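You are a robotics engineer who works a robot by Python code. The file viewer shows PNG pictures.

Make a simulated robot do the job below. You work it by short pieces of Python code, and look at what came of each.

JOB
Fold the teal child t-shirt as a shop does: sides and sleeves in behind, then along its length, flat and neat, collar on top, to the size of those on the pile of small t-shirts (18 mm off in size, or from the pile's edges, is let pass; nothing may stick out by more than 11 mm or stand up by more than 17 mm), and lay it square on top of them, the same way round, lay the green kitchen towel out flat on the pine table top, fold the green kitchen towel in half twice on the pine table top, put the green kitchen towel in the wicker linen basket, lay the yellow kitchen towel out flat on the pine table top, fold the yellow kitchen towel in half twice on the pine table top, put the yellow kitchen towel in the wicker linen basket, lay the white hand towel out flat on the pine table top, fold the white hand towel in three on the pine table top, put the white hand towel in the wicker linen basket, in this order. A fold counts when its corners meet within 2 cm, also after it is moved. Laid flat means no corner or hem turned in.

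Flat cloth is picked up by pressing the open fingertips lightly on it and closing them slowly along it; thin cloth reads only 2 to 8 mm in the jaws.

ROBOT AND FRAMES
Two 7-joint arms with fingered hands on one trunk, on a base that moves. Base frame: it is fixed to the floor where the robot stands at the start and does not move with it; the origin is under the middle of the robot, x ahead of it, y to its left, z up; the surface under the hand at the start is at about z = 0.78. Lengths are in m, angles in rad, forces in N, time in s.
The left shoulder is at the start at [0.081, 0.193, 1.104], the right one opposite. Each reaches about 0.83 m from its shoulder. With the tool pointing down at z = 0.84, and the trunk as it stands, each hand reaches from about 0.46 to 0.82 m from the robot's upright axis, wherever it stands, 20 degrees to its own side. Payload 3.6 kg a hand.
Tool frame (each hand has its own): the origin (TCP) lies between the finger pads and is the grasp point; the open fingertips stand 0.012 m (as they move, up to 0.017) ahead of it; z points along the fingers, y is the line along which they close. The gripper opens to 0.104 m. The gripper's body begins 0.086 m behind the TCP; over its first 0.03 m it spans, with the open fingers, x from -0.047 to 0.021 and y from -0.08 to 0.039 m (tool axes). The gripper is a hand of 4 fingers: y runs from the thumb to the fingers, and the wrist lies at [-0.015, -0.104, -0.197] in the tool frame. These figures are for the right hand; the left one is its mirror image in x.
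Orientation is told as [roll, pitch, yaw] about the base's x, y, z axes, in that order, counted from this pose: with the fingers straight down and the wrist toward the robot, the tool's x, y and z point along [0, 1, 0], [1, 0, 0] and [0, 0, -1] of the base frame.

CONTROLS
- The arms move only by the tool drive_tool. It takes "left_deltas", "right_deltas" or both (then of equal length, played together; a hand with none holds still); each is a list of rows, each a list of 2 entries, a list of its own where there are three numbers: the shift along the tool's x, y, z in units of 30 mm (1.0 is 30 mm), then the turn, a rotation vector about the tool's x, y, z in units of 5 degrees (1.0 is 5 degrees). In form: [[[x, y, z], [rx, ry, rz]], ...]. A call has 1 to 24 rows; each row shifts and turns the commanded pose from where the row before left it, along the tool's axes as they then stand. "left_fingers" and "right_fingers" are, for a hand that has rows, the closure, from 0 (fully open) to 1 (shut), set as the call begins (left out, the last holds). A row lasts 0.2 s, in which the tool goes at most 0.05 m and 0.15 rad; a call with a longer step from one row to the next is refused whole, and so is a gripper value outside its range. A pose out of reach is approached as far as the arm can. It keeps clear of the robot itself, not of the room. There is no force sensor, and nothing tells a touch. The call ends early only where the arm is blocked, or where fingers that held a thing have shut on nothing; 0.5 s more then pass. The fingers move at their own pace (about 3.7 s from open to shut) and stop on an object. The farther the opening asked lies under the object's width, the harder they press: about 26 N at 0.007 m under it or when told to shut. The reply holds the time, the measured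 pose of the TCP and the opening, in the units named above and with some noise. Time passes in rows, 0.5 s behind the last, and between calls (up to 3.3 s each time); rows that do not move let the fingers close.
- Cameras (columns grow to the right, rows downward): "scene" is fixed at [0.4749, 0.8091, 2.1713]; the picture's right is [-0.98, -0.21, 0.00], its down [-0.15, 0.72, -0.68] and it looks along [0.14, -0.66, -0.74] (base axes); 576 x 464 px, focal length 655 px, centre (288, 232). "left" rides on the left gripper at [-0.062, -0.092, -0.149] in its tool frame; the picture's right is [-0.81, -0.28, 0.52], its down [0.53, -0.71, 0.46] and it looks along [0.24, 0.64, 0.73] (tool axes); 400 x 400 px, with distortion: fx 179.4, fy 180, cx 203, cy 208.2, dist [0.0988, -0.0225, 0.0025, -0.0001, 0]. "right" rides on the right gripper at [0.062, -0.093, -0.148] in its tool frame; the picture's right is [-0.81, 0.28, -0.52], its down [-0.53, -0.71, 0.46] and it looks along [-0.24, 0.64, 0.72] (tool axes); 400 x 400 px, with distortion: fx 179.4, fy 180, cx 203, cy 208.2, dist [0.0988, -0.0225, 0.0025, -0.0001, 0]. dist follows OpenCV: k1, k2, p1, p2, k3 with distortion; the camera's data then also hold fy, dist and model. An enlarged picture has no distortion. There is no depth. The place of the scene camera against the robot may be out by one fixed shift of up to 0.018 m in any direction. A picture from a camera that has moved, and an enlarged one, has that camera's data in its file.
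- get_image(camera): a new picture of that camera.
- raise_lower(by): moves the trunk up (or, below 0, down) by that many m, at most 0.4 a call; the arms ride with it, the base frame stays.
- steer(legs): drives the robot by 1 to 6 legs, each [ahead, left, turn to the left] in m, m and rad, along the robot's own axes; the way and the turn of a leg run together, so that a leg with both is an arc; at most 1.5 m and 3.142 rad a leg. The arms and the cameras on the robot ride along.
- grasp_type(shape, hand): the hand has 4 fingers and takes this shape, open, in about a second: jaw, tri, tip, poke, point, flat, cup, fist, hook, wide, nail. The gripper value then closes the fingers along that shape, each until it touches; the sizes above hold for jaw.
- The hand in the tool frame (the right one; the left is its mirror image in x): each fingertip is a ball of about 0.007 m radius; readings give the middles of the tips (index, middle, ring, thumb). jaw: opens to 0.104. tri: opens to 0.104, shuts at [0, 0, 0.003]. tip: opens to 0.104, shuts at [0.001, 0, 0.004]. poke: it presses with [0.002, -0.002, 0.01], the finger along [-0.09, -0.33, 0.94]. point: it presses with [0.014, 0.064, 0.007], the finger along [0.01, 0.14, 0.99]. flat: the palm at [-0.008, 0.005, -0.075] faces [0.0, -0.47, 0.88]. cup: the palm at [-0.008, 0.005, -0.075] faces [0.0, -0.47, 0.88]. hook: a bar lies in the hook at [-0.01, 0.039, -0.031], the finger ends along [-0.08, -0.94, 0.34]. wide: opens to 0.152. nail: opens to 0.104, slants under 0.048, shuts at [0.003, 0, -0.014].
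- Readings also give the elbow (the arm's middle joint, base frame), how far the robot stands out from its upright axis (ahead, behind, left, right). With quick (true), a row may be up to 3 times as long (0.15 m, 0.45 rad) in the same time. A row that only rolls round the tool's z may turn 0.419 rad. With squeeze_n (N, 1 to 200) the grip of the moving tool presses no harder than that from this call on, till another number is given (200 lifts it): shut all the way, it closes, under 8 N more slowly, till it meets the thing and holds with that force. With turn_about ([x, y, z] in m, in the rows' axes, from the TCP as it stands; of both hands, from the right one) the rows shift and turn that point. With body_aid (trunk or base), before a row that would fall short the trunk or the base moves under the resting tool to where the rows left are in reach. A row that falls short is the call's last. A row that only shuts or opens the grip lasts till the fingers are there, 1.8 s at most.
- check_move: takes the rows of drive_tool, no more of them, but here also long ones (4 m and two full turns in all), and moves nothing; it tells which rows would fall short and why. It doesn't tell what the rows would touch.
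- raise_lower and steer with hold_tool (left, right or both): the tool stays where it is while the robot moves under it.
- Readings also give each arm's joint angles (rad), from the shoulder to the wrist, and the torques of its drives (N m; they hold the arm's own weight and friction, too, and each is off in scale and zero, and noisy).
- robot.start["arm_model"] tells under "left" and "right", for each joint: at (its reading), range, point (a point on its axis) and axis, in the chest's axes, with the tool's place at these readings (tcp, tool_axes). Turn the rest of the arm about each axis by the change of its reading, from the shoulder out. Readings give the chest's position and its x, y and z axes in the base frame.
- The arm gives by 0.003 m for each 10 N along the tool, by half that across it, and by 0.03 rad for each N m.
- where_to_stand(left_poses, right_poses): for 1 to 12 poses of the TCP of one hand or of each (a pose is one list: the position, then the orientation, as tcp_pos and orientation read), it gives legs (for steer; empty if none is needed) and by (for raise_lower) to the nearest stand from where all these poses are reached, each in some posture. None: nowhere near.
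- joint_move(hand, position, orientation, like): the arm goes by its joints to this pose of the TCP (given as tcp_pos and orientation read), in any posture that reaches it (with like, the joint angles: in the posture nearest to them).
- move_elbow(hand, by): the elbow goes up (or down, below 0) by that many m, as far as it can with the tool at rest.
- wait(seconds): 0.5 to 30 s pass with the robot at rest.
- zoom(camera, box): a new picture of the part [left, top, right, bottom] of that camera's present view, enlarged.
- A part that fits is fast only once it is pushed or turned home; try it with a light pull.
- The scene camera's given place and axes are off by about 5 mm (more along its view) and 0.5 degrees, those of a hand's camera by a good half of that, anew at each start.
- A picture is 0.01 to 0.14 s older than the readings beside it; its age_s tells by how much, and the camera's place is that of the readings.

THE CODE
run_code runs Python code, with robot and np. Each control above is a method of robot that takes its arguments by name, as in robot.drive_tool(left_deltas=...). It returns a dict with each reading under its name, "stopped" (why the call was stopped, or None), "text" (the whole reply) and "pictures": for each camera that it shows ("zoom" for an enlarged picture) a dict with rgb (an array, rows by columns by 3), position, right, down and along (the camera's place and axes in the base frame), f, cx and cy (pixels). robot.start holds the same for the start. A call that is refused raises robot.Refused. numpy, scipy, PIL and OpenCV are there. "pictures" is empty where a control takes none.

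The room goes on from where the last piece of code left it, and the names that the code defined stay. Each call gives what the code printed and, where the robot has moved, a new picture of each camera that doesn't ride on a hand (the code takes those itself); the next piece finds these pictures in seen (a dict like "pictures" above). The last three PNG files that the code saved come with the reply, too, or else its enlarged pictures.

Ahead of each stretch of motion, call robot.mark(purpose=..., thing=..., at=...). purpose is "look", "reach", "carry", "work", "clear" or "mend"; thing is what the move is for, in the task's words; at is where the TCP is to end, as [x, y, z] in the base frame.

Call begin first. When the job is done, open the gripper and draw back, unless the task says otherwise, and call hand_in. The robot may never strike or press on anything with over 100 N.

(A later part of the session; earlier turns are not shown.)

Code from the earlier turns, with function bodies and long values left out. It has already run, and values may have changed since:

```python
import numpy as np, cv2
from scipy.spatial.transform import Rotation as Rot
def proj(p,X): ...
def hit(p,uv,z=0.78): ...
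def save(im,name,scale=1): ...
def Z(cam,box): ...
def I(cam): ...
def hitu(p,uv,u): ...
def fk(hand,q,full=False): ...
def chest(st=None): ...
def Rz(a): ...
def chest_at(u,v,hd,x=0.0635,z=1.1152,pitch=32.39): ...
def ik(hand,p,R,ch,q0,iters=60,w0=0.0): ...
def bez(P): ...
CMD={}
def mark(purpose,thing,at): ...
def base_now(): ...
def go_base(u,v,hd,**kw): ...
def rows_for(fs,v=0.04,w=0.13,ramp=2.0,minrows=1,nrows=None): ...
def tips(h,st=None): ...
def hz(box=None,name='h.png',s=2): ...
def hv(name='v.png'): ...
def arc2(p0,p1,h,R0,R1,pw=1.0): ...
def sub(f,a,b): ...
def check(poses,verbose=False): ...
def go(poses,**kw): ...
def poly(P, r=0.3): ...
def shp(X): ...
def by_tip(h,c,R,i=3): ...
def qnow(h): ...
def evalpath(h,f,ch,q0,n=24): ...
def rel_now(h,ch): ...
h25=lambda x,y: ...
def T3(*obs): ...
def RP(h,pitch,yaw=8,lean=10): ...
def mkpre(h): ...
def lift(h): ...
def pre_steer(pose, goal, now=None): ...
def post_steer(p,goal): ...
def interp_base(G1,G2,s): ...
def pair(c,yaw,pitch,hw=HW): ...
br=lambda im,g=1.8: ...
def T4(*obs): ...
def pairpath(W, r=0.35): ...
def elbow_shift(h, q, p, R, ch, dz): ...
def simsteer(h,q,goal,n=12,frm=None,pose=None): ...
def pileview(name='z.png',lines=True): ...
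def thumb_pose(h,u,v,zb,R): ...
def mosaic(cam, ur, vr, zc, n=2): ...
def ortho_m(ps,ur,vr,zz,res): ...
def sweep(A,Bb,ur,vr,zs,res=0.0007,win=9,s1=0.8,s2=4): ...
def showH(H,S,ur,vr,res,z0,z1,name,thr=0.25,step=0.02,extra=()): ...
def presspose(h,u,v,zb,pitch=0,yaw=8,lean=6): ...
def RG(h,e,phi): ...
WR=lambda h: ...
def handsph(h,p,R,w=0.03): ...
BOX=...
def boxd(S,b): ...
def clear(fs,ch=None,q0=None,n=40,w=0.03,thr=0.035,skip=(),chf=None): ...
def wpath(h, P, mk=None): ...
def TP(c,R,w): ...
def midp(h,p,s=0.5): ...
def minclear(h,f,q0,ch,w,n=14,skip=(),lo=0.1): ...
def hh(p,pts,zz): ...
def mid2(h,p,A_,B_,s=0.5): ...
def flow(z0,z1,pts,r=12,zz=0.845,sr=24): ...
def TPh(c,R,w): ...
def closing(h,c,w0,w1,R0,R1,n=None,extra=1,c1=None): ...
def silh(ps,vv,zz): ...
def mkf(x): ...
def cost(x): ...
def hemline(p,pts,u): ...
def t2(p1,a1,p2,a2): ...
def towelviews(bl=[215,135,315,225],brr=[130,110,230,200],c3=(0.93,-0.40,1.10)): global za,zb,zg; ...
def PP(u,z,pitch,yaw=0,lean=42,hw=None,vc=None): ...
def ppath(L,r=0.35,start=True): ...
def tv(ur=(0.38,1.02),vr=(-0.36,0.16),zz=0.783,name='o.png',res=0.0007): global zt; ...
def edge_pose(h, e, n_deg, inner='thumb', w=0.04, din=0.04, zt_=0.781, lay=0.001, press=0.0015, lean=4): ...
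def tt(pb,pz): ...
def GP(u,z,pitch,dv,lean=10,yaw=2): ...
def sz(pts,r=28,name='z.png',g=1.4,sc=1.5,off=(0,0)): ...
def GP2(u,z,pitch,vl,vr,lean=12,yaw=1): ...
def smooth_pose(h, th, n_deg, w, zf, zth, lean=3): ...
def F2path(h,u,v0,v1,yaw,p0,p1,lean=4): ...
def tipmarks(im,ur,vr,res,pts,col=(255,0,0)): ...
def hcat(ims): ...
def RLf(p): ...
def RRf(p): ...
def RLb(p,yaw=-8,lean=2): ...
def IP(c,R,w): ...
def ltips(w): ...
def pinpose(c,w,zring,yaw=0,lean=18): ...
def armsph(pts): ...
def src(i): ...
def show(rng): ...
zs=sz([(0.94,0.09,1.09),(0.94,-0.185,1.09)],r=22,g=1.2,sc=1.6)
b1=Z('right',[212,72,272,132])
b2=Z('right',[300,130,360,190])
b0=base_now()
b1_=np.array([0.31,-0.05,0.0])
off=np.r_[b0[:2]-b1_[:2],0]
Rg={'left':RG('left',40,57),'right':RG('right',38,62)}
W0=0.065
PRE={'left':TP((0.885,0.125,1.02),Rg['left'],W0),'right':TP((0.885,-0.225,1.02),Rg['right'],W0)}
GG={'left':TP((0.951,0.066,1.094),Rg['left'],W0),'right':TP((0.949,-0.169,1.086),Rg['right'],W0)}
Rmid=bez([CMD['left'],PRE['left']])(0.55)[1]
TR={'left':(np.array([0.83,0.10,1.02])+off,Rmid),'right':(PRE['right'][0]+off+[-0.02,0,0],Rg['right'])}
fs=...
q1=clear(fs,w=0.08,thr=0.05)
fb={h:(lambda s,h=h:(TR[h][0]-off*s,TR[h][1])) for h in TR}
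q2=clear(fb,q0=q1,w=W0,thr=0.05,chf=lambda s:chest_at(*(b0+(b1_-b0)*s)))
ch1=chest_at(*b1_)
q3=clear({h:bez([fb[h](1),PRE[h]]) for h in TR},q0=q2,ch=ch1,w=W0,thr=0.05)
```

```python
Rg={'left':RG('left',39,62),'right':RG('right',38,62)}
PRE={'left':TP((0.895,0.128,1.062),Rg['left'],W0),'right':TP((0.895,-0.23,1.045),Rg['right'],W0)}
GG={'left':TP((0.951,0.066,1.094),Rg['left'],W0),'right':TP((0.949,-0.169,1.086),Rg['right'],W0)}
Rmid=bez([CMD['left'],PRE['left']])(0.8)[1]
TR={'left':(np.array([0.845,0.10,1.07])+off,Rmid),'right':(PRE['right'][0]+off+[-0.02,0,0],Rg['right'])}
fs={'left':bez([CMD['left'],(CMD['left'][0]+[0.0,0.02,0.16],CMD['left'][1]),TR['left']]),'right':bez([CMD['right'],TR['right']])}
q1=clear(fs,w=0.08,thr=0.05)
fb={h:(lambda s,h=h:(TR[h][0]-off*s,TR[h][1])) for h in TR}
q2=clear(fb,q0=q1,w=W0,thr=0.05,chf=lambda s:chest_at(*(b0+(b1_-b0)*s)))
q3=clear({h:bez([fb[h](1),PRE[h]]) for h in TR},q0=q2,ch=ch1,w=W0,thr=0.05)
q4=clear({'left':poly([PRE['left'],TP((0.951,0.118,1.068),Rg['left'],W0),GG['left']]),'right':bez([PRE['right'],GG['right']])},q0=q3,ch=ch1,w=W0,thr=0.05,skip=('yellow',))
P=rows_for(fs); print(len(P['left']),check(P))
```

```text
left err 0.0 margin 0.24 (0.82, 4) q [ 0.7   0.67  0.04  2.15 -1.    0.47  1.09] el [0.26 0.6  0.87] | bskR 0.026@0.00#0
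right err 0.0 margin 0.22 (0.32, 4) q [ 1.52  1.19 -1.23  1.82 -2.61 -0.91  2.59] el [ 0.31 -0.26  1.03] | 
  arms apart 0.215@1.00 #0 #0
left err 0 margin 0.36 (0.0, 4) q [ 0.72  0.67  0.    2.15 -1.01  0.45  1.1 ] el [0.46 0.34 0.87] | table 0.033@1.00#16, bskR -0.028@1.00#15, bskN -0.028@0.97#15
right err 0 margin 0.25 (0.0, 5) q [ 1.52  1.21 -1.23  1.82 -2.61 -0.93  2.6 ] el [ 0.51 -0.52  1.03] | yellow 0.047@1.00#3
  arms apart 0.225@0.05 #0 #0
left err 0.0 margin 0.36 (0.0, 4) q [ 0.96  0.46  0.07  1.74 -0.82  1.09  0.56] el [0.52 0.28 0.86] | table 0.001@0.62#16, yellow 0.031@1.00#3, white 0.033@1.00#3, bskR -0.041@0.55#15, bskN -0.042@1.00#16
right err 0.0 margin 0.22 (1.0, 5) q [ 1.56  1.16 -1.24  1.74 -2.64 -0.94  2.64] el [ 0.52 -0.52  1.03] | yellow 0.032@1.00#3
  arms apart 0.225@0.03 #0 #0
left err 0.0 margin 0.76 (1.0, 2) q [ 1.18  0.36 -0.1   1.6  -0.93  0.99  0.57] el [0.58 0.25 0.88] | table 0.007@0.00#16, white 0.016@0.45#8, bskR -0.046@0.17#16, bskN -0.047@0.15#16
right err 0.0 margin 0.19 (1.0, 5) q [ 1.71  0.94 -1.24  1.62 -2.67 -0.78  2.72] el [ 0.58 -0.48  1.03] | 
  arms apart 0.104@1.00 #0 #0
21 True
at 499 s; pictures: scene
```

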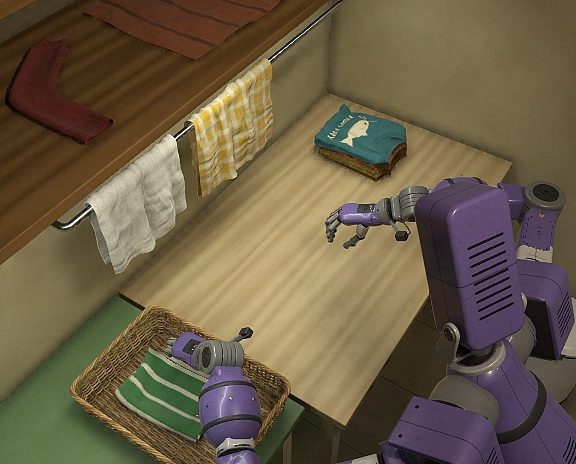

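```python
rng=np.random.default_rng(3)
def pathcost(h,f,q0,ch,w,n=16,skip=(),lo=0.1,elz=0.98):
    q,W,M,Ms,out=evalpath(h,f,ch,q0,n)
    D=min(boxd(np.vstack([handsph(h,o[2],o[3],w),armsph(o[1])]),bx).min() for o in out[int(lo*n):] for k,bx in BOX.items() if k not in skip)
    q6=min(-o[0][5] for o in out); L=sum(np.linalg.norm(out[i+1][2]-out[i][2]) for i in range(n))
    A=sum(Rot.from_matrix(out[i][3].T@out[i+1][3]).magnitude() for i in range(n))
    return min(D,0.04)-5*W-0.1*max(0,0.2-M)-0.1*max(0,0.55-q6)-0.3*max(0,elz-out[-1][1][3][2])-0.03*L-0.008*A,q,(round(D,3),W,M,round(q6,2),round(L,2),round(A,2),out[-1][1][3].round(2))
TR['left']=(PRE['left'][0]+off+[-0.03,0,0.025],Rg['left'])
Rm=bez([CMD['left'],TR['left']])(0.6)[1]
def mkf(x): return bez([CMD['left'],(CMD['left'][0]+[0,0.01,0.10],CMD['left'][1]),(x[:3],Rot.from_rotvec(x[3:]).as_matrix()@Rm),TR['left']])
x=np.array([0.70,0.36,1.05,0,0,0.]); best=pathcost('left',mkf(x),qnow('left'),chest(),0.08); print(best)
for it in range(160):
    y=x+rng.normal(size=6)*[0.025,0.025,0.025,0.2,0.2,0.2]; c=pathcost('left',mkf(y),qnow('left'),chest(),0.08)
    if c[0]>best[0]: best=c;x=y
print(best,x.round(3))
fs={'left':mkf(x),'right':bez([CMD['right'],TR['right']])}
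q1=clear(fs,w=0.08,thr=0.05)
fb={h:(lambda s,h=h:(TR[h][0]-off*s,TR[h][1])) for h in TR}
q2=clear(fb,q0=q1,w=W0,thr=0.05,chf=lambda s:chest_at(*(b0+(b1_-b0)*s)))
q3=clear({h:bez([fb[h](1),PRE[h]]) for h in TR},q0=q2,ch=ch1,w=W0,thr=0.05)
q4=clear({'left':poly([PRE['left'],TP((0.951,0.118,1.068),Rg['left'],W0),GG['left']]),'right':bez([PRE['right'],GG['right']])},q0=q3,ch=ch1,w=W0,thr=0.05,skip=('yellow',))
```

```text
(np.float64(-0.1938565537741137), array([ 0.89245234,  0.50334531,  0.1286074 ,  1.89091792, -0.81437964,
        1.03030317,  0.65790954]), (np.float64(0.028), np.float64(0.0), np.float64(0.3), np.float64(-1.03), np.float64(0.28), 2.34, array([0.31, 0.55, 0.86])))
(np.float64(-0.027661000578245623), array([ 0.88339824,  0.75433975, -0.06830469,  1.89094199,  2.65882118,
       -0.86620215, -2.74780036]), (np.float64(0.028), np.float64(0.0), np.float64(0.2), np.float64(0.63), np.float64(0.31), 2.71, array([0.3 , 0.61, 0.9 ]))) [ 0.713  0.433  1.132  0.877  0.771 -0.624]
left err 0.0 margin 0.26 (1.0, 5) q [ 0.88  0.72 -0.04  1.89  2.6  -0.89 -2.7 ] el [0.3  0.61 0.89] | bskR 0.026@0.00#0, bskN 0.046@1.00#14
right err 0.0 margin 0.22 (0.32, 4) q [ 1.52  1.19 -1.23  1.82 -2.61 -0.91  2.59] el [ 0.31 -0.26  1.03] | 
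  arms apart 0.220@1.00 #0 #0
left err 0 margin 0.27 (0.55, 5) q [ 0.9   0.71 -0.06  1.9   2.59 -0.87 -2.7 ] el [0.5  0.34 0.89] | bskR -0.012@1.00#15, bskL 0.042@0.12#14, bskN -0.021@1.00#16
right err 0 margin 0.25 (0.0, 5) q [ 1.52  1.21 -1.23  1.82 -2.61 -0.93  2.6 ] el [ 0.51 -0.52  1.03] | yellow 0.047@1.00#3
  arms apart 0.231@0.05 #0 #0
left err 0.0 margin 0.24 (1.0, 7) q [ 0.96  0.65 -0.11  1.74  2.57 -0.95 -2.76] el [0.51 0.33 0.88] | table 0.044@1.00#16, yellow 0.031@1.00#3, white 0.033@1.00#3, bskR -0.033@1.00#16, bskN -0.039@1.00#16
right err 0.0 margin 0.22 (1.0, 5) q [ 1.56  1.16 -1.24  1.74 -2.64 -0.94  2.64] el [ 0.52 -0.52  1.03] | yellow 0.032@1.00#3
  arms apart 0.227@1.00 #0 #0
left err 0.0 margin 0.22 (0.45, 7) q [ 1.22  0.52 -0.3   1.6   2.47 -0.86 -2.73] el [0.58 0.29 0.9 ] | table 0.044@0.00#16, white 0.016@0.45#8, bskR -0.060@0.30#16, bskN -0.062@0.28#16
right err 0.0 margin 0.19 (1.0, 5) q [ 1.71  0.94 -1.24  1.62 -2.67 -0.78  2.72] el [ 0.58 -0.48  1.03] | 
  arms apart 0.104@1.00 #0 #0
at 499 s; pictures: none, as the robot has not moved
```

```python
Mx=np.diag([1.,-1,1]); 
def mirR(R): return Mx@R@np.diag([-1.,1,1])
Rm=mirR(bez([CMD['right'],TR['right']])(0.45)[1])
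def pathcost(h,f,q0,ch,w,n=16,skip=(),lo=0.1,elz=0.99):
    q,W,M,Ms,out=evalpath(h,f,ch,q0,n)
    D=min(boxd(np.vstack([handsph(h,o[2],o[3],w),armsph(o[1])]),bx).min() for o in out[int(lo*n):] for k,bx in BOX.items() if k not in skip)
    q6=min(-o[0][5] for o in out); L=sum(np.linalg.norm(out[i+1][2]-out[i][2]) for i in range(n))
    A=sum(Rot.from_matrix(out[i][3].T@out[i+1][3]).magnitude() for i in range(n))
    return min(D,0.04)-5*W-0.15*max(0,0.2-M)-0.1*max(0,0.55-q6)-1.0*max(0,elz-out[-1][1][3][2])-0.03*L-0.008*A,q.round(2),[float(x) for x in(round(D,3),W,M,round(q6,2),round(L,2),round(A,2))],out[-1][1][3].round(2)
x=np.array([0.72,0.33,1.03,0,0,0.]); best=pathcost('left',mkf(x),qnow('left'),chest(),0.08); print(best)
for it in range(200):
    y=x+rng.normal(size=6)*[0.025,0.025,0.025,0.15,0.15,0.15]; c=pathcost('left',mkf(y),qnow('left'),chest(),0.08)
    if c[0]>best[0]: best=c;x=y
print(best,x.round(3))
fs={'left':mkf(x),'right':bez([CMD['right'],TR['right']])}
q1=clear(fs,w=0.08,thr=0.05)
q2=clear(fb,q0=q1,w=W0,thr=0.05,chf=lambda s:chest_at(*(b0+(b1_-b0)*s)))
q3=clear({h:bez([fb[h](1),PRE[h]]) for h in TR},q0=q2,ch=ch1,w=W0,thr=0.05)
q4=clear({'left':poly([PRE['left'],TP((0.951,0.118,1.068),Rg['left'],W0),GG['left']]),'right':bez([PRE['right'],GG['right']])},q0=q3,ch=ch1,w=W0,thr=0.05,skip=('yellow',))
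```

```text
(np.float64(-0.27280120690453397), array([ 0.88,  0.58,  0.07,  1.89, -0.72,  0.97,  0.58]), [0.027, 0.0, 0.33, -0.97, 0.28, 2.34], array([0.31, 0.57, 0.87]))
(np.float64(-0.0926711780790356), array([ 0.88,  0.76, -0.07,  1.89,  2.66, -0.86, -2.75]), [0.029, 0.0, 0.2, 0.56, 0.32, 2.58], array([0.3 , 0.61, 0.9 ])) [ 0.824  0.497  0.937  0.629  0.365 -0.619]
left err 0.0 margin 0.26 (1.0, 5) q [ 0.88  0.71 -0.03  1.89  2.6  -0.89 -2.7 ] el [0.3  0.6  0.89] | bskR 0.026@0.00#0, bskN 0.046@1.00#14
right err 0.0 margin 0.22 (0.32, 4) q [ 1.52  1.19 -1.23  1.82 -2.61 -0.91  2.59] el [ 0.31 -0.26  1.03] | 
  arms apart 0.220@1.00 #0 #0
left err 0 margin 0.27 (0.0, 5) q [ 0.9   0.71 -0.06  1.9   2.59 -0.87 -2.69] el [0.5  0.34 0.89] | bskR -0.013@1.00#15, bskL 0.042@0.12#14, bskN -0.021@1.00#16
right err 0 margin 0.25 (0.0, 5) q [ 1.52  1.21 -1.23  1.82 -2.61 -0.93  2.6 ] el [ 0.51 -0.52  1.03] | yellow 0.047@1.00#3
  arms apart 0.231@0.05 #0 #0
left err 0.0 margin 0.24 (1.0, 7) q [ 0.96  0.65 -0.11  1.74  2.57 -0.96 -2.76] el [0.51 0.33 0.88] | table 0.043@1.00#16, yellow 0.031@1.00#3, white 0.033@1.00#3, bskR -0.033@1.00#16, bskN -0.039@1.00#16
right err 0.0 margin 0.22 (1.0, 5) q [ 1.56  1.16 -1.24  1.74 -2.64 -0.94  2.64] el [ 0.52 -0.52  1.03] | yellow 0.032@1.00#3
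  arms apart 0.227@1.00 #0 #0
left err 0.0 margin 0.23 (0.45, 7) q [ 1.22  0.52 -0.29  1.6   2.47 -0.86 -2.72] el [0.58 0.29 0.9 ] | table 0.043@0.00#16, white 0.016@0.45#8, bskR -0.061@0.30#16, bskN -0.062@0.28#16
right err 0.0 margin 0.19 (1.0, 5) q [ 1.71  0.94 -1.24  1.62 -2.67 -0.78  2.72] el [ 0.58 -0.48  1.03] | 
  arms apart 0.104@1.00 #0 #0
at 499 s; pictures: none, as the robot has not moved
```

```python
def jpath(h,qa,qb,ch,w=0.06,n=20,thr=0.06,skip=(),show=True):
    cp,cR=ch; S=[];TPs=[]
    for s in np.linspace(0,1,n+1):
        q=np.array(qa)+(np.array(qb)-qa)*s; P,Rt,pts,axs=fk(h,q,True); p=cp+cR@P; R=cR@Rt
        S.append(np.vstack([handsph(h,p,R,w),armsph(cp+pts@cR.T)])); TPs.append(p)
    msg=[]
    for k,bx in BOX.items():
        if k in skip: continue
        D=np.array([boxd(x,bx) for x in S]); i,j=np.unravel_index(D.argmin(),D.shape)
        if D.min()<thr: msg.append('%s %.3f@%.2f#%d'%(k,D.min(),i/n,j))
    TPs=np.array(TPs); d=TPs[-1]-TPs[0]; t=np.clip((TPs-TPs[0])@d/(d@d),0,1); dev=np.linalg.norm(TPs-TPs[0]-t[:,None]*d,axis=1).max()
    if show: print(h,'dev %.3f len %.2f'%(dev,np.linalg.norm(np.diff(TPs,axis=0),axis=1).sum()),msg,TPs[::4].round(2).tolist())
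    return S
L1=(np.array([0.72,0.36,0.99]),RLb(12,-8,14))
q_l1=evalpath('left',bez([CMD['left'],L1]),chest(),qnow('left'))[0]; print(q_l1.round(2))
for like in ([1.5,1.2,-1.2,1.85,-2.6,-0.9,2.6],[1.7,1.3,-1.45,1.85,-2.4,-0.9,2.5]):
    qt,e,pts=ik('left',*TR['left'],chest(),like); print(qt.round(2),e,pts[3].round(2))
    jpath('left',q_l1,qt,chest())
```

```text
[ 1.82  0.93 -1.02  1.89  1.06 -1.13  0.84]
[ 1.56  1.28 -1.17  1.89 -2.6  -0.89  2.67] 1.7238155386759114e-05 [0.3  0.69 1.05]
left dev 0.230 len 0.59 ['bskN 0.058@1.00#12'] [[0.72, 0.36, 0.99], [0.79, 0.47, 1.04], [0.8, 0.53, 1.13], [0.76, 0.51, 1.2], [0.69, 0.43, 1.2], [0.64, 0.37, 1.1]]
[ 1.78  1.29 -1.44  1.89 -2.51 -0.92  2.6 ] 2.7446865403783314e-05 [0.3  0.69 1.07]
left dev 0.227 len 0.58 ['bskN 0.058@1.00#12'] [[0.72, 0.36, 0.99], [0.79, 0.47, 1.03], [0.8, 0.53, 1.13], [0.76, 0.51, 1.2], [0.7, 0.43, 1.2], [0.64, 0.37, 1.1]]
at 499 s; pictures: none, as the robot has not moved
```

```python
res=[]
Rgeo=bez([CMD['left'],TR['left']])
for s_m in (0.4,0.55,0.7):
  for dy in (-20,-35,-50):
    for pm in ([0.72,0.33,1.02],[0.68,0.30,1.02],[0.74,0.30,1.05],[0.70,0.36,1.04]):
        Rm_=Rz(dy)@Rgeo(s_m)[1]
        f=poly([CMD['left'],(CMD['left'][0]+[-0.005,0.01,0.07],CMD['left'][1]),(np.array(pm),Rm_),TR['left']],0.5)
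        c=pathcost('left',f,qnow('left'),chest(),0.08,n=30); res.append((c[0],s_m,dy,pm,c[1],c[2],c[3]))
res.sort(key=lambda r:-r[0])
for r in res[:6]: print(r)
```

```text
(np.float64(-0.116930252431606), 0.4, -50, [0.7, 0.36, 1.04], array([ 0.88,  0.63,  0.03,  1.89,  2.48, -0.94, -2.6 ]), [0.029, 0.0, 0.38, 0.53, 0.28, 2.65], array([0.3 , 0.59, 0.88]))
(np.float64(-0.12237356106695582), 0.4, -50, [0.72, 0.33, 1.02], array([ 0.88,  0.61,  0.05,  1.89,  2.46, -0.95, -2.59]), [0.029, 0.0, 0.4, 0.5, 0.29, 2.65], array([0.3 , 0.58, 0.87]))
(np.float64(-0.1228970015632426), 0.4, -50, [0.74, 0.3, 1.05], array([ 0.88,  0.59,  0.06,  1.89,  2.43, -0.97, -2.56]), [0.029, 0.0, 0.43, 0.54, 0.32, 2.65], array([0.3 , 0.58, 0.87]))
(np.float64(-0.12874664236436636), 0.4, -50, [0.68, 0.3, 1.02], array([ 0.88,  0.62,  0.04,  1.89,  2.47, -0.95, -2.59]), [0.029, 0.0, 0.39, 0.43, 0.3, 2.65], array([0.3 , 0.58, 0.87]))
(np.float64(-0.13588609696591072), 0.7, -35, [0.68, 0.3, 1.02], array([ 1.1 ,  1.14, -0.58,  1.89,  0.2 ,  0.8 , -0.19]), [0.029, 0.0, 0.51, -0.8, 0.3, 2.55], array([0.29, 0.68, 0.99]))
(np.float64(-0.13919467211566247), 0.55, -50, [0.7, 0.36, 1.04], array([ 0.88,  0.63,  0.04,  1.89,  2.48, -0.94, -2.6 ]), [0.029, 0.0, 0.34, 0.31, 0.28, 2.68], array([0.3 , 0.59, 0.88]))
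at 499 s; pictures: none, as the robot has not moved
```

```python
out=evalpath('right',bez([CMD['right'],TR['right']]),chest(),qnow('right'),10)[4]
for o in out: print(o[0].round(2),o[1][3].round(2),(o[3]@[0,0.47,0.88]).round(2),((o[1][5]-o[1][3])/np.linalg.norm(o[1][5]-o[1][3])).round(2))
res=[]
for s_m in (0.4,0.55,0.7):
  for dy in (0,20,35):
    for pm in ([0.72,0.33,1.02],[0.68,0.36,1.02],[0.66,0.33,1.0],[0.70,0.36,1.06]):
        Rm_=Rz(dy)@Rgeo(s_m)[1]
        f=poly([CMD['left'],(CMD['left'][0]+[-0.005,0.01,0.07],CMD['left'][1]),(np.array(pm),Rm_),TR['left']],0.5)
        c=pathcost('left',f,qnow('left'),chest(),0.08,n=30); res.append((c[0],s_m,dy,pm,c[1],c[2],c[3]))
res.sort(key=lambda r:-r[0])
for r in res[:6]: print(r)
```

```text
[ 1.71  1.47 -1.15  2.16  1.12 -0.68  0.6 ] [ 0.25 -0.29  1.09] [ 0.69  0.27 -0.67] [0.84 0.54 0.02]
[ 1.67  1.51 -1.16  2.23  0.87 -0.52  0.7 ] [ 0.24 -0.29  1.1 ] [ 0.78  0.29 -0.56] [ 0.82  0.57 -0.04]
[ 1.61  1.54 -1.18  2.28  0.48 -0.39  0.9 ] [ 0.23 -0.29  1.1 ] [ 0.84  0.33 -0.43] [ 0.8   0.59 -0.1 ]
[ 1.54  1.55 -1.17  2.3  -0.1  -0.3   1.29] [ 0.23 -0.29  1.1 ] [ 0.88  0.37 -0.29] [ 0.79  0.6  -0.15]
[ 1.45  1.53 -1.15  2.29 -0.78 -0.3   1.78] [ 0.23 -0.29  1.09] [ 0.89  0.43 -0.15] [ 0.78  0.6  -0.2 ]
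[ 1.39  1.5  -1.14  2.25 -1.34 -0.36  2.14] [ 0.23 -0.29  1.08] [ 0.87  0.49 -0.02] [ 0.77  0.59 -0.23]
[ 1.37  1.46 -1.14  2.19 -1.73 -0.46  2.35] [ 0.24 -0.29  1.07] [0.82 0.56 0.11] [ 0.78  0.58 -0.25]
[ 1.38  1.4  -1.16  2.12 -2.03 -0.56  2.47] [ 0.26 -0.29  1.06] [0.75 0.62 0.22] [ 0.79  0.56 -0.25]
[ 1.4   1.34 -1.18  2.03 -2.26 -0.67  2.54] [ 0.27 -0.28  1.05] [0.65 0.69 0.31] [ 0.81  0.54 -0.24]
[ 1.45  1.27 -1.19  1.93 -2.46 -0.79  2.58] [ 0.29 -0.27  1.04] [0.53 0.75 0.38] [ 0.83  0.51 -0.22]
[ 1.5   1.19 -1.2   1.82 -2.62 -0.91  2.6 ] [ 0.31 -0.26  1.03] [0.4  0.81 0.43] [ 0.86  0.48 -0.19]
(np.float64(0.0010806417251149232), 0.4, 20, [0.72, 0.33, 1.02], array([ 1.64,  1.29, -1.27,  1.89, -2.57, -0.9 ,  2.64]), [0.029, 0.0, 0.2, 0.56, 0.29, 2.4], array([0.3 , 0.69, 1.06]))
(np.float64(0.0010174232557997286), 0.55, 20, [0.72, 0.33, 1.02], array([ 1.63,  1.28, -1.26,  1.89, -2.57, -0.9 ,  2.65]), [0.029, 0.0, 0.26, 0.55, 0.29, 2.39], array([0.3 , 0.69, 1.06]))
(np.float64(0.00028442997072437165), 0.55, 35, [0.72, 0.33, 1.02], array([ 1.9 ,  1.3 , -1.58,  1.89, -2.47, -0.94,  2.56]), [0.029, 0.0, 0.24, 0.72, 0.29, 2.5], array([0.31, 0.69, 1.08]))
(np.float64(-0.001082827071502472), 0.7, 35, [0.7, 0.36, 1.06], array([ 1.79,  1.29, -1.45,  1.89, -2.51, -0.93,  2.59]), [0.029, 0.0, 0.19, 0.66, 0.28, 2.5], array([0.3 , 0.69, 1.07]))
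(np.float64(-0.0012424983785856818), 0.7, 20, [0.68, 0.36, 1.02], array([ 1.59,  1.28, -1.22,  1.89, -2.59, -0.89,  2.66]), [0.026, 0.0, 0.21, 0.59, 0.28, 2.4], array([0.3 , 0.69, 1.06]))
(np.float64(-0.0028919871282392026), 0.4, 35, [0.72, 0.33, 1.02], array([ 1.92,  1.3 , -1.61,  1.89, -2.46, -0.95,  2.56]), [0.029, 0.0, 0.18, 0.73, 0.29, 2.52], array([0.31, 0.69, 1.08]))
at 499 s; pictures: none, as the robot has not moved
```

```python
fL=poly([CMD['left'],(CMD['left'][0]+[-0.005,0.01,0.07],CMD['left'][1]),(np.array([0.72,0.33,1.02]),Rz(30)@Rgeo(0.55)[1]),TR['left']],0.5)
g=bez([CMD['right'],TR['right']])(0.5)
fR=bez([CMD['right'],(g[0],Rz(-30)@g[1]),TR['right']])
fs={'left':fL,'right':fR}
q1=clear(fs,w=0.08,thr=0.05)
P=rows_for(fs); print(len(P['left']))
mark('reach','yellow kitchen towel',(0.93,-0.05,1.10))
k=4
st=go({h:P[h][:k] for h in P},lw=W0,rw=W0,quiet=True) if False else go(P,lw=W0,rw=W0)
q2=clear(fb,w=W0,thr=0.05,chf=lambda s:chest_at(*(b0+(b1_-b0)*s)))
s=I('scene'); zb=Z('scene',[95,325,255,460]); save(br(zb['rgb'],1.2),'z.png',2)
```

```text
left err 0.0 margin 0.24 (0.75, 4) q [ 1.82  1.29 -1.48  1.89 -2.5  -0.93  2.59] el [0.3  0.69 1.07] | bskR 0.026@0.00#0, bskN 0.035@0.85#12
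right err 0.0 margin 0.07 (0.4, 4) q [ 1.58  1.2  -1.31  1.82 -2.58 -0.92  2.56] el [ 0.31 -0.26  1.04] | 
  arms apart 0.199@0.62 #12 #4
28
l [0.6402 0.3668 1.1013] d [-0.3  0.2  0.4] ang 0.5 w 0.0655 q [ 1.8   1.29 -1.45  1.88 -2.52 -0.93  2.6 ] el [0.31 0.69 1.07]
r [0.6506 0.0612 1.0588] d [-0.5 -0.  -0.3] ang 0.2 w 0.0651 q [ 1.59  1.2  -1.31  1.83 -2.57 -0.92  2.56] el [ 0.31 -0.26  1.04]
base [0.113 0.215] -0.1 chest [0.177 0.209 1.116] t 506.4
left err 0 margin 0.36 (1.0, 5) q [ 1.8   1.28 -1.45  1.9  -2.51 -0.91  2.59] el [0.5  0.43 1.07] | 
right err 0 margin 0.28 (0.0, 5) q [ 1.59  1.22 -1.31  1.82 -2.58 -0.94  2.57] el [ 0.51 -0.53  1.04] | yellow 0.047@1.00#3
  arms apart 0.231@0.05 #0 #0
at 506 s; pictures: scene, z.png
```

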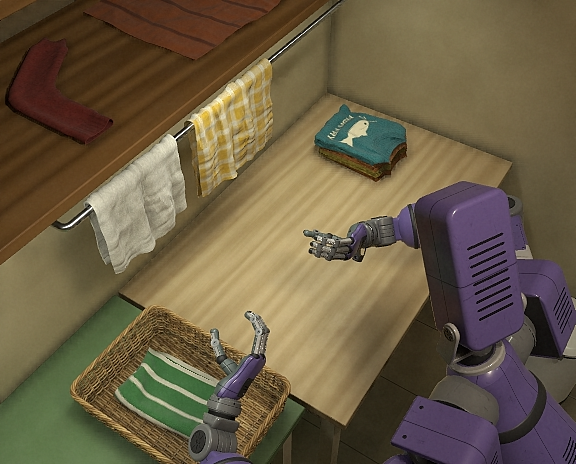

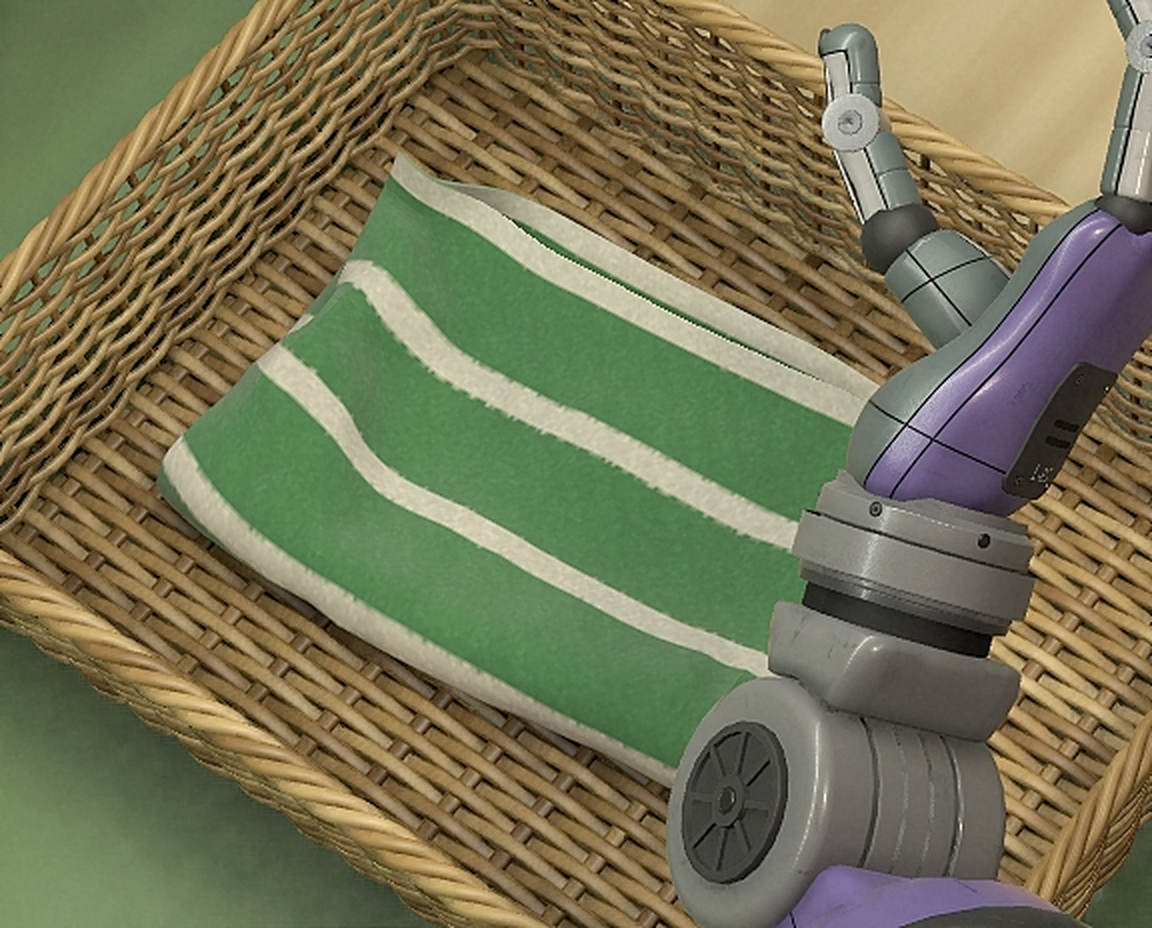

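```python
mark('reach','yellow kitchen towel',(0.93,-0.05,1.10))
st=go_base(*b1_); print(st.get('stopped'))
a,b=hv()
cL=proj(a,[(0.945,0.09,1.07)])[0]; cR=proj(b,[(0.942,-0.19,1.065)])[0]; print(cL,cR)
za=Z('left',[int(cL[0]-50),int(cL[1]-50),int(cL[0]+50),int(cL[1]+50)]); zb=Z('right',[int(cR[0]-50),int(cR[1]-50),int(cR[0]+50),int(cR[1]+50)]); save(br(np.hstack([za['rgb'],zb['rgb']]),1.4),'h.png',2)
zg=sz([(0.79,0.44,0.79)],r=62,sc=1.6)
```

```text
l [0.8329 0.1012 1.1013] d [0. 0. 0.] ang 0.0 w 0.0655 q [ 1.8   1.29 -1.45  1.89 -2.51 -0.93  2.6 ] el [0.5  0.43 1.07]
r [ 0.8432 -0.2043  1.0589] d [0. 0. 0.] ang 0.0 w 0.0651 q [ 1.59  1.2  -1.31  1.83 -2.57 -0.92  2.55] el [ 0.51 -0.53  1.04]
base [ 0.304 -0.053] -0.3 chest [ 0.37  -0.056  1.116] t 509.5
None
[290.85372187 314.93061642] [151.77248206 304.38154193]
at 510 s; pictures: scene, v.png, h.png, z.png
```

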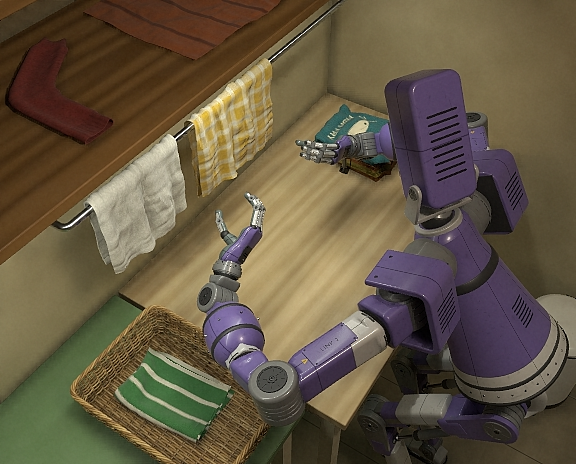

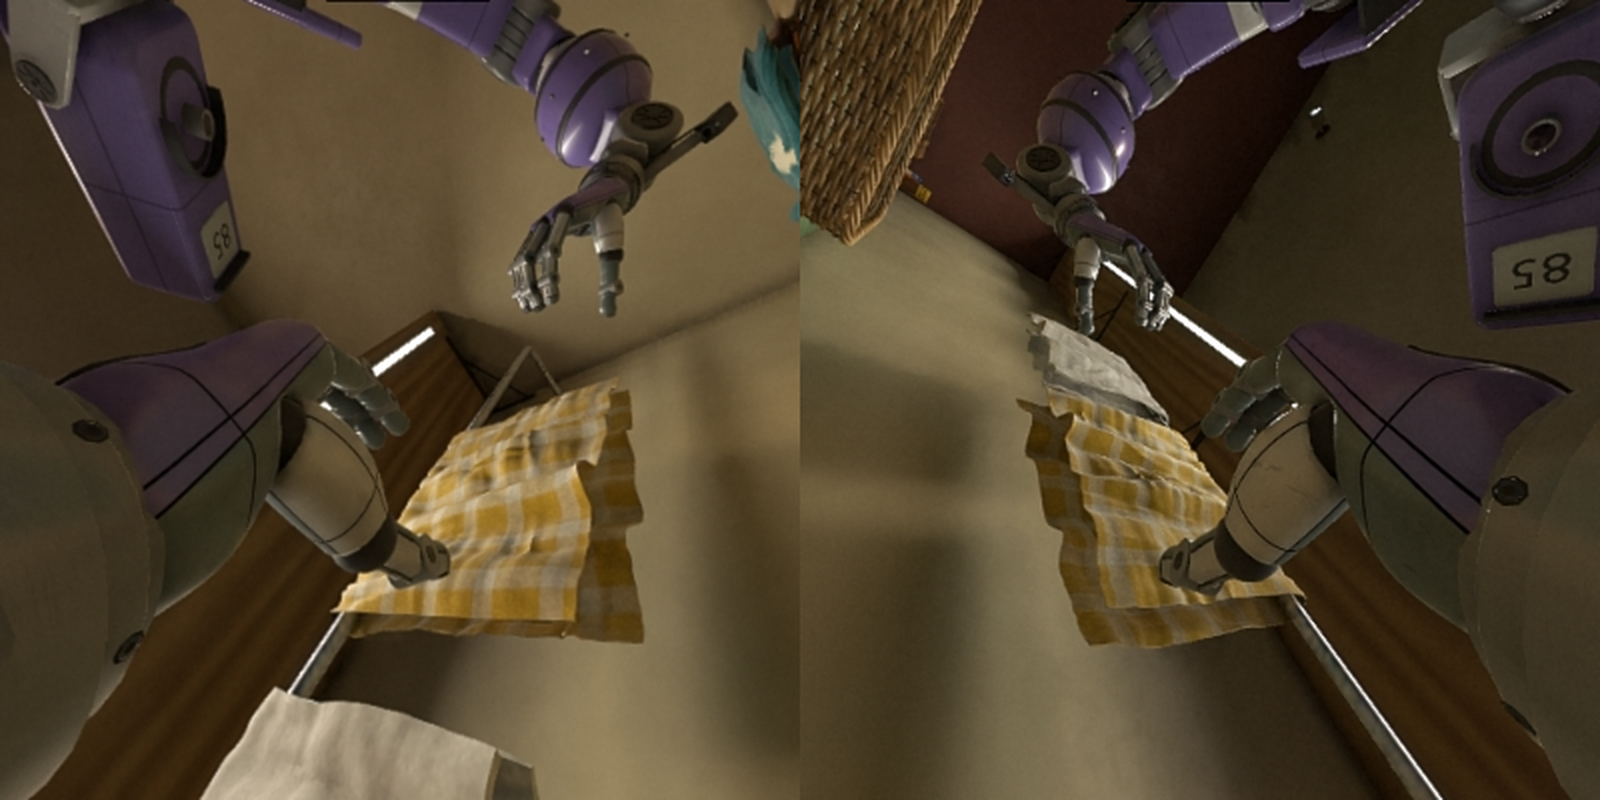

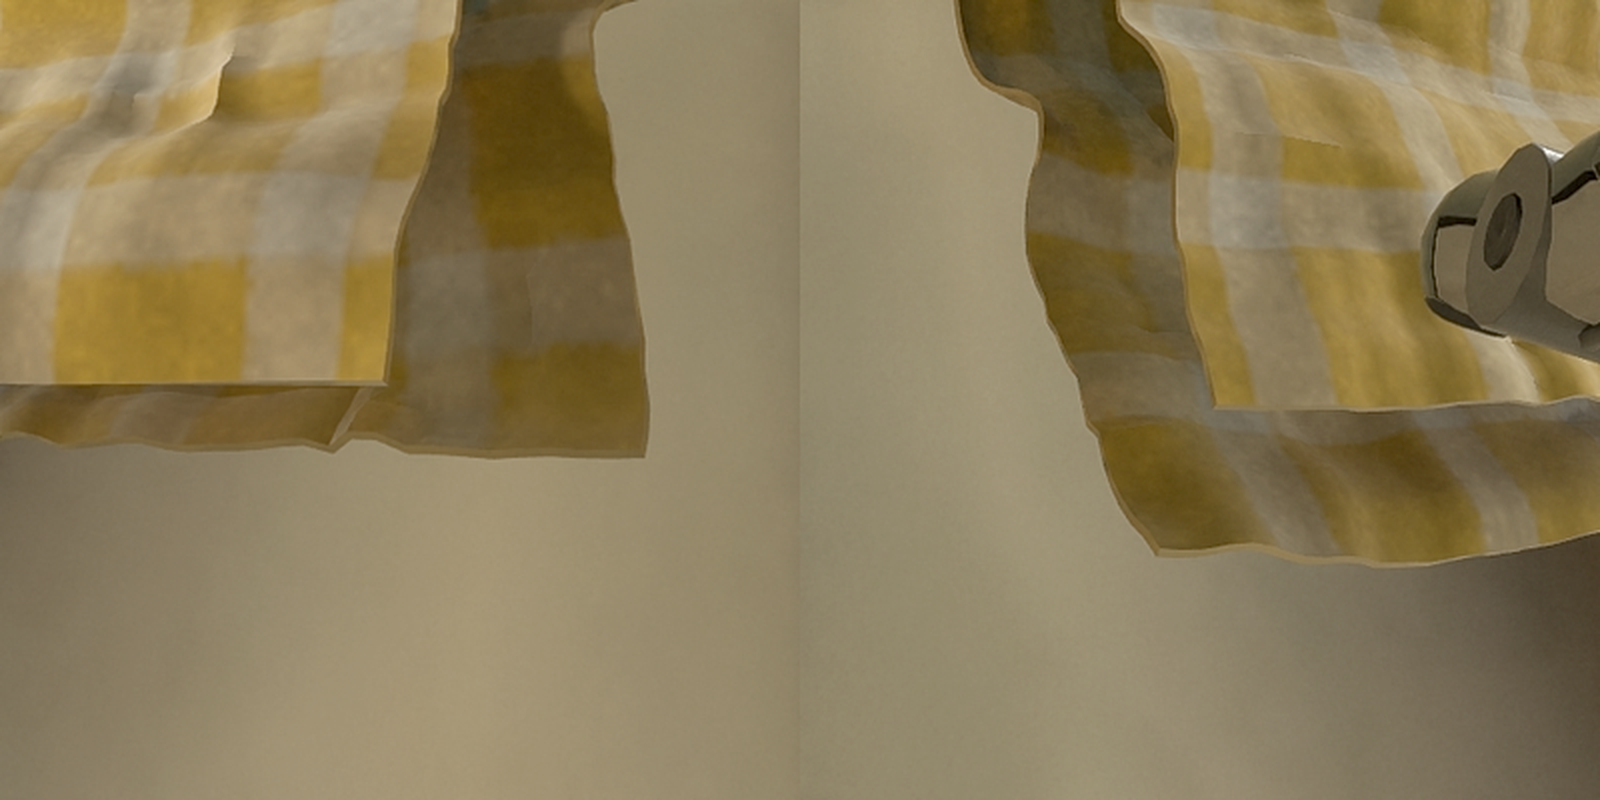

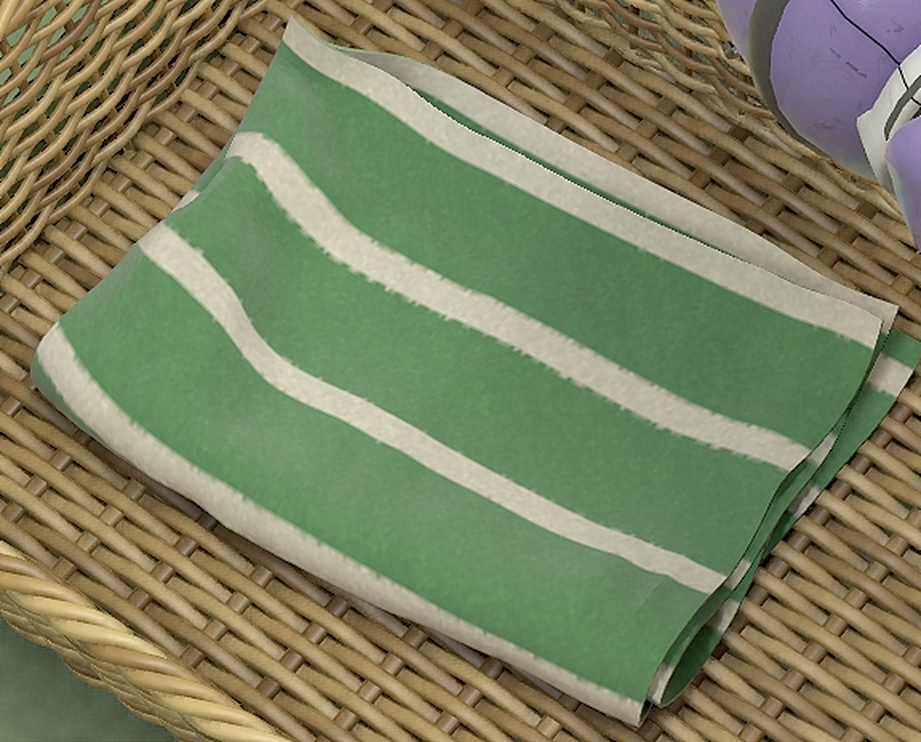

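```python
za2=Z('left',[285,180,335,230]); zb2=Z('right',[95,180,145,230]); save(br(np.hstack([za2['rgb'],zb2['rgb']]),1.5),'h.png',2)
print('FL',T4((za,(386/2,381/2)),(b1,(133/2,249/2)),(zs[0],(479/1.6,534/1.6))))
print('BL',T4((za,(646/2,456/2)),(b1,(137/2,418/2)),(zs[0],(390/1.6,548/1.6))))
print('FR',T4((zb,(415/2,406/2)),(b2,((1244-800)/2,626/2)),(zs[1],((1460-922)/1.6,527/1.6))))
for u in (0.95,0.96,0.97): print(u,hitu(zb,np.array([[358,553],[297,430],[230,250]])/2,u).round(4).tolist(), proj(za2,hitu(zb,np.array([[358,553]])/2,u))*2)
```

```text
FL (array([0.9384, 0.0926, 1.0689]), [[1.7, 7.7], [2.7, -0.4], [7.9, 2.5]])
BL (array([0.9603, 0.0846, 1.0488]), [[1.9, 7.5], [1.7, 0.1], [7.3, 0.9]])
FR (array([ 0.9352, -0.1949,  1.0607]), [[-0.3, 2.7], [0.8, -2.2], [1.6, 3.8]])
0.95 [[0.95, -0.2047, 1.0578], [0.95, -0.186, 1.0532], [0.95, -0.1544, 1.0493]] [[480.54185476 189.97171184]]
0.96 [[0.96, -0.198, 1.0657], [0.96, -0.1782, 1.0609], [0.96, -0.1447, 1.0567]] [[452.00367007 293.86310123]]
0.97 [[0.97, -0.1914, 1.0736], [0.97, -0.1704, 1.0685], [0.97, -0.1351, 1.0641]] [[423.7394556  396.75711994]]
at 510 s; pictures: h.png
```

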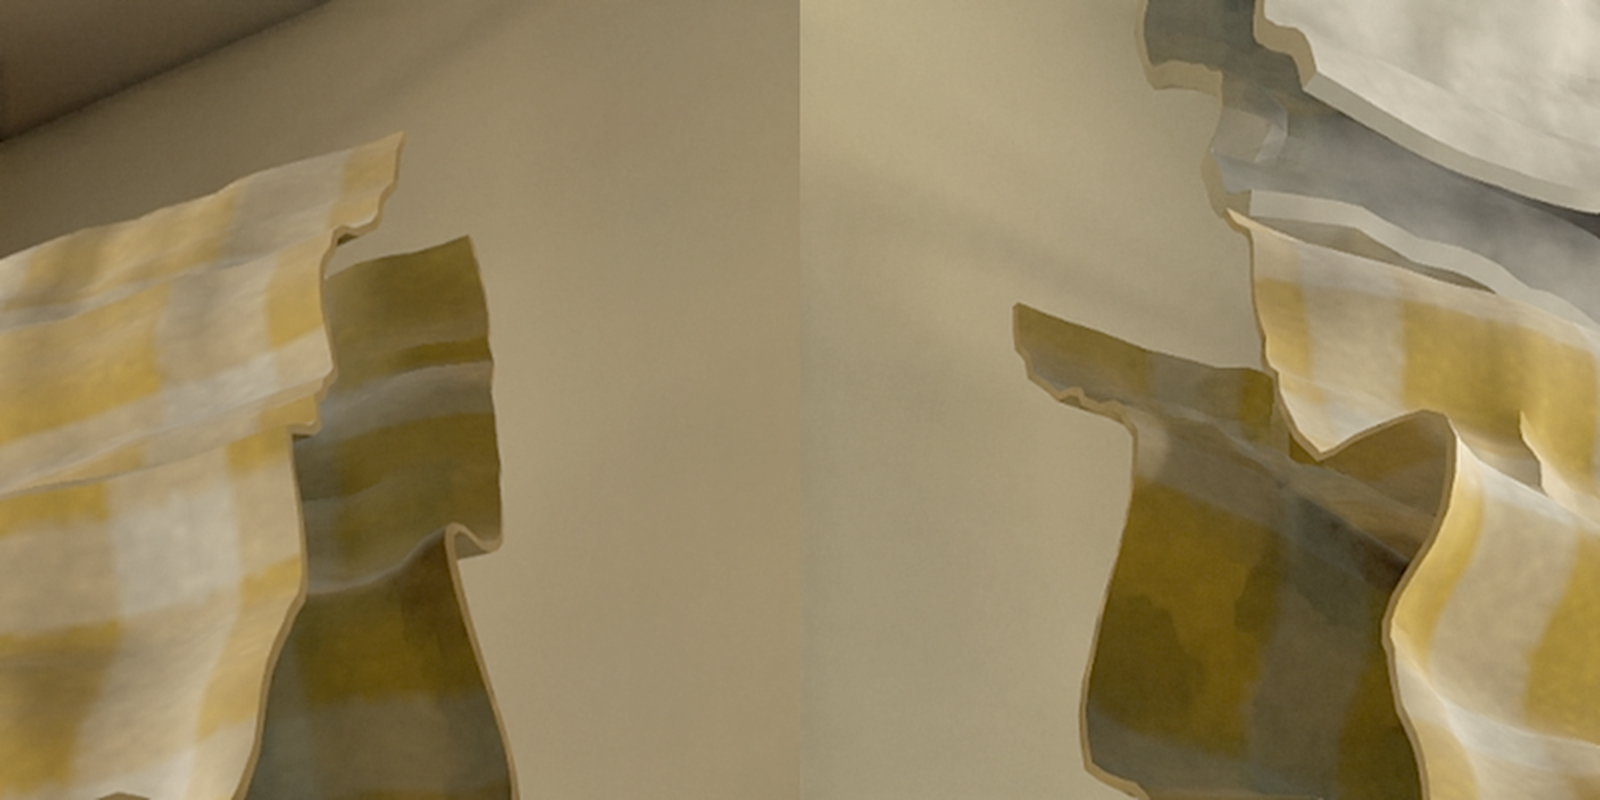

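```python
print('BR',T4((zb,(358/2,553/2)),(za2,(469/2,237/2))),'FR',T4((zb,(415/2,406/2)),(za2,(402/2,132/2))))
print('front hem R',hit(zb,np.array([[390,280],[375,130]])/2,1.061).round(4).tolist(),'front hem L',hit(za,np.array([[398,250],[440,110]])/2,1.069).round(4).tolist())
cG={'left':np.array([0.9495,0.069,1.093]),'right':np.array([0.948,-0.171,1.085])}
fs={'left':poly([CMD['left'],TP((0.925,0.122,1.052),Rg['left'],W0),TP((0.9495,0.112,1.056),Rg['left'],W0),TP(cG['left'],Rg['left'],W0)],0.35),
    'right':poly([CMD['right'],TP((0.925,-0.228,1.042),Rg['right'],W0),TP((0.947,-0.216,1.046),Rg['right'],W0),TP(cG['right'],Rg['right'],W0)],0.35)}
q1=clear(fs,w=W0,thr=0.035,skip=('yellow',))
```

```text
BR (array([ 0.9545, -0.2017,  1.0613]), [[-0.3, 0.1], [-0.3, -0.1]]) FR (array([ 0.9343, -0.1947,  1.0603]), [[-0.0, 0.0], [-0.0, -0.0]])
front hem R [[0.9323, -0.175, 1.061], [0.9253, -0.1519, 1.061]] front hem L [[0.9352, 0.0733, 1.069], [0.9393, 0.0443, 1.069]]
left err 0.0 margin 0.29 (0.65, 5) q [ 1.87  0.96 -1.45  1.58 -2.54 -0.86  2.65] el [0.58 0.37 1.06] | white 0.024@0.88#9
right err 0.0 margin 0.21 (0.68, 5) q [ 1.76  0.92 -1.31  1.6  -2.62 -0.79  2.68] el [ 0.58 -0.48  1.03] | 
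  arms apart 0.109@1.00 #0 #0
at 510 s; pictures: none, as the robot has not moved
```

```python
cG={'left':np.array([0.9485,0.069,1.093]),'right':np.array([0.946,-0.171,1.085])}
fs={'left':poly([CMD['left'],TP((0.925,0.122,1.052),Rg['left'],W0),TP((0.949,0.112,1.056),Rg['left'],W0),TP(cG['left'],Rg['left'],W0)],0.35),
    'right':poly([CMD['right'],TP((0.925,-0.228,1.042),Rg['right'],W0),TP((0.946,-0.214,1.044),Rg['right'],W0),TP(cG['right'],Rg['right'],W0)],0.35)}
mark('reach','yellow kitchen towel',(0.92,-0.05,1.105))
st=go(rows_for(fs,v=0.016))
for h in('left','right'): print(tips(h).round(4))
a,b=hz([150,190,290,330]); save(br(np.hstack([a['rgb'],b['rgb']]),1.5),'h.png',2)
zs=sz([(0.93,0.08,1.09),(0.93,-0.18,1.09)],r=26,g=1.2,sc=1.5)
```

```text
l [0.9208 0.043  1.1072] d [0.2 0.1 0.3] ang 0.2 w 0.0655 q [ 1.92  0.97 -1.52  1.59 -2.49 -0.88  2.62] el [0.59 0.38 1.06]
r [ 0.9191 -0.1451  1.0997] d [ 0.4 -0.7  0.6] ang 0.3 w 0.0651 q [ 1.89  0.94 -1.5   1.61 -2.48 -0.83  2.57] el [ 0.59 -0.49  1.06]
base [ 0.304 -0.053] -0.3 chest [ 0.37  -0.056  1.116] t 512.5
[[0.8993 0.0117 1.1177]
 [0.899  0.0187 1.1322]
 [0.8954 0.028  1.1455]
 [0.9483 0.0689 1.0938]]
[[ 0.8981 -0.1128  1.1101]
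 [ 0.8977 -0.1202  1.1255]
 [ 0.8948 -0.1303  1.1379]
 [ 0.9466 -0.1713  1.0859]]
at 513 s; pictures: scene, h.png, z.png
```

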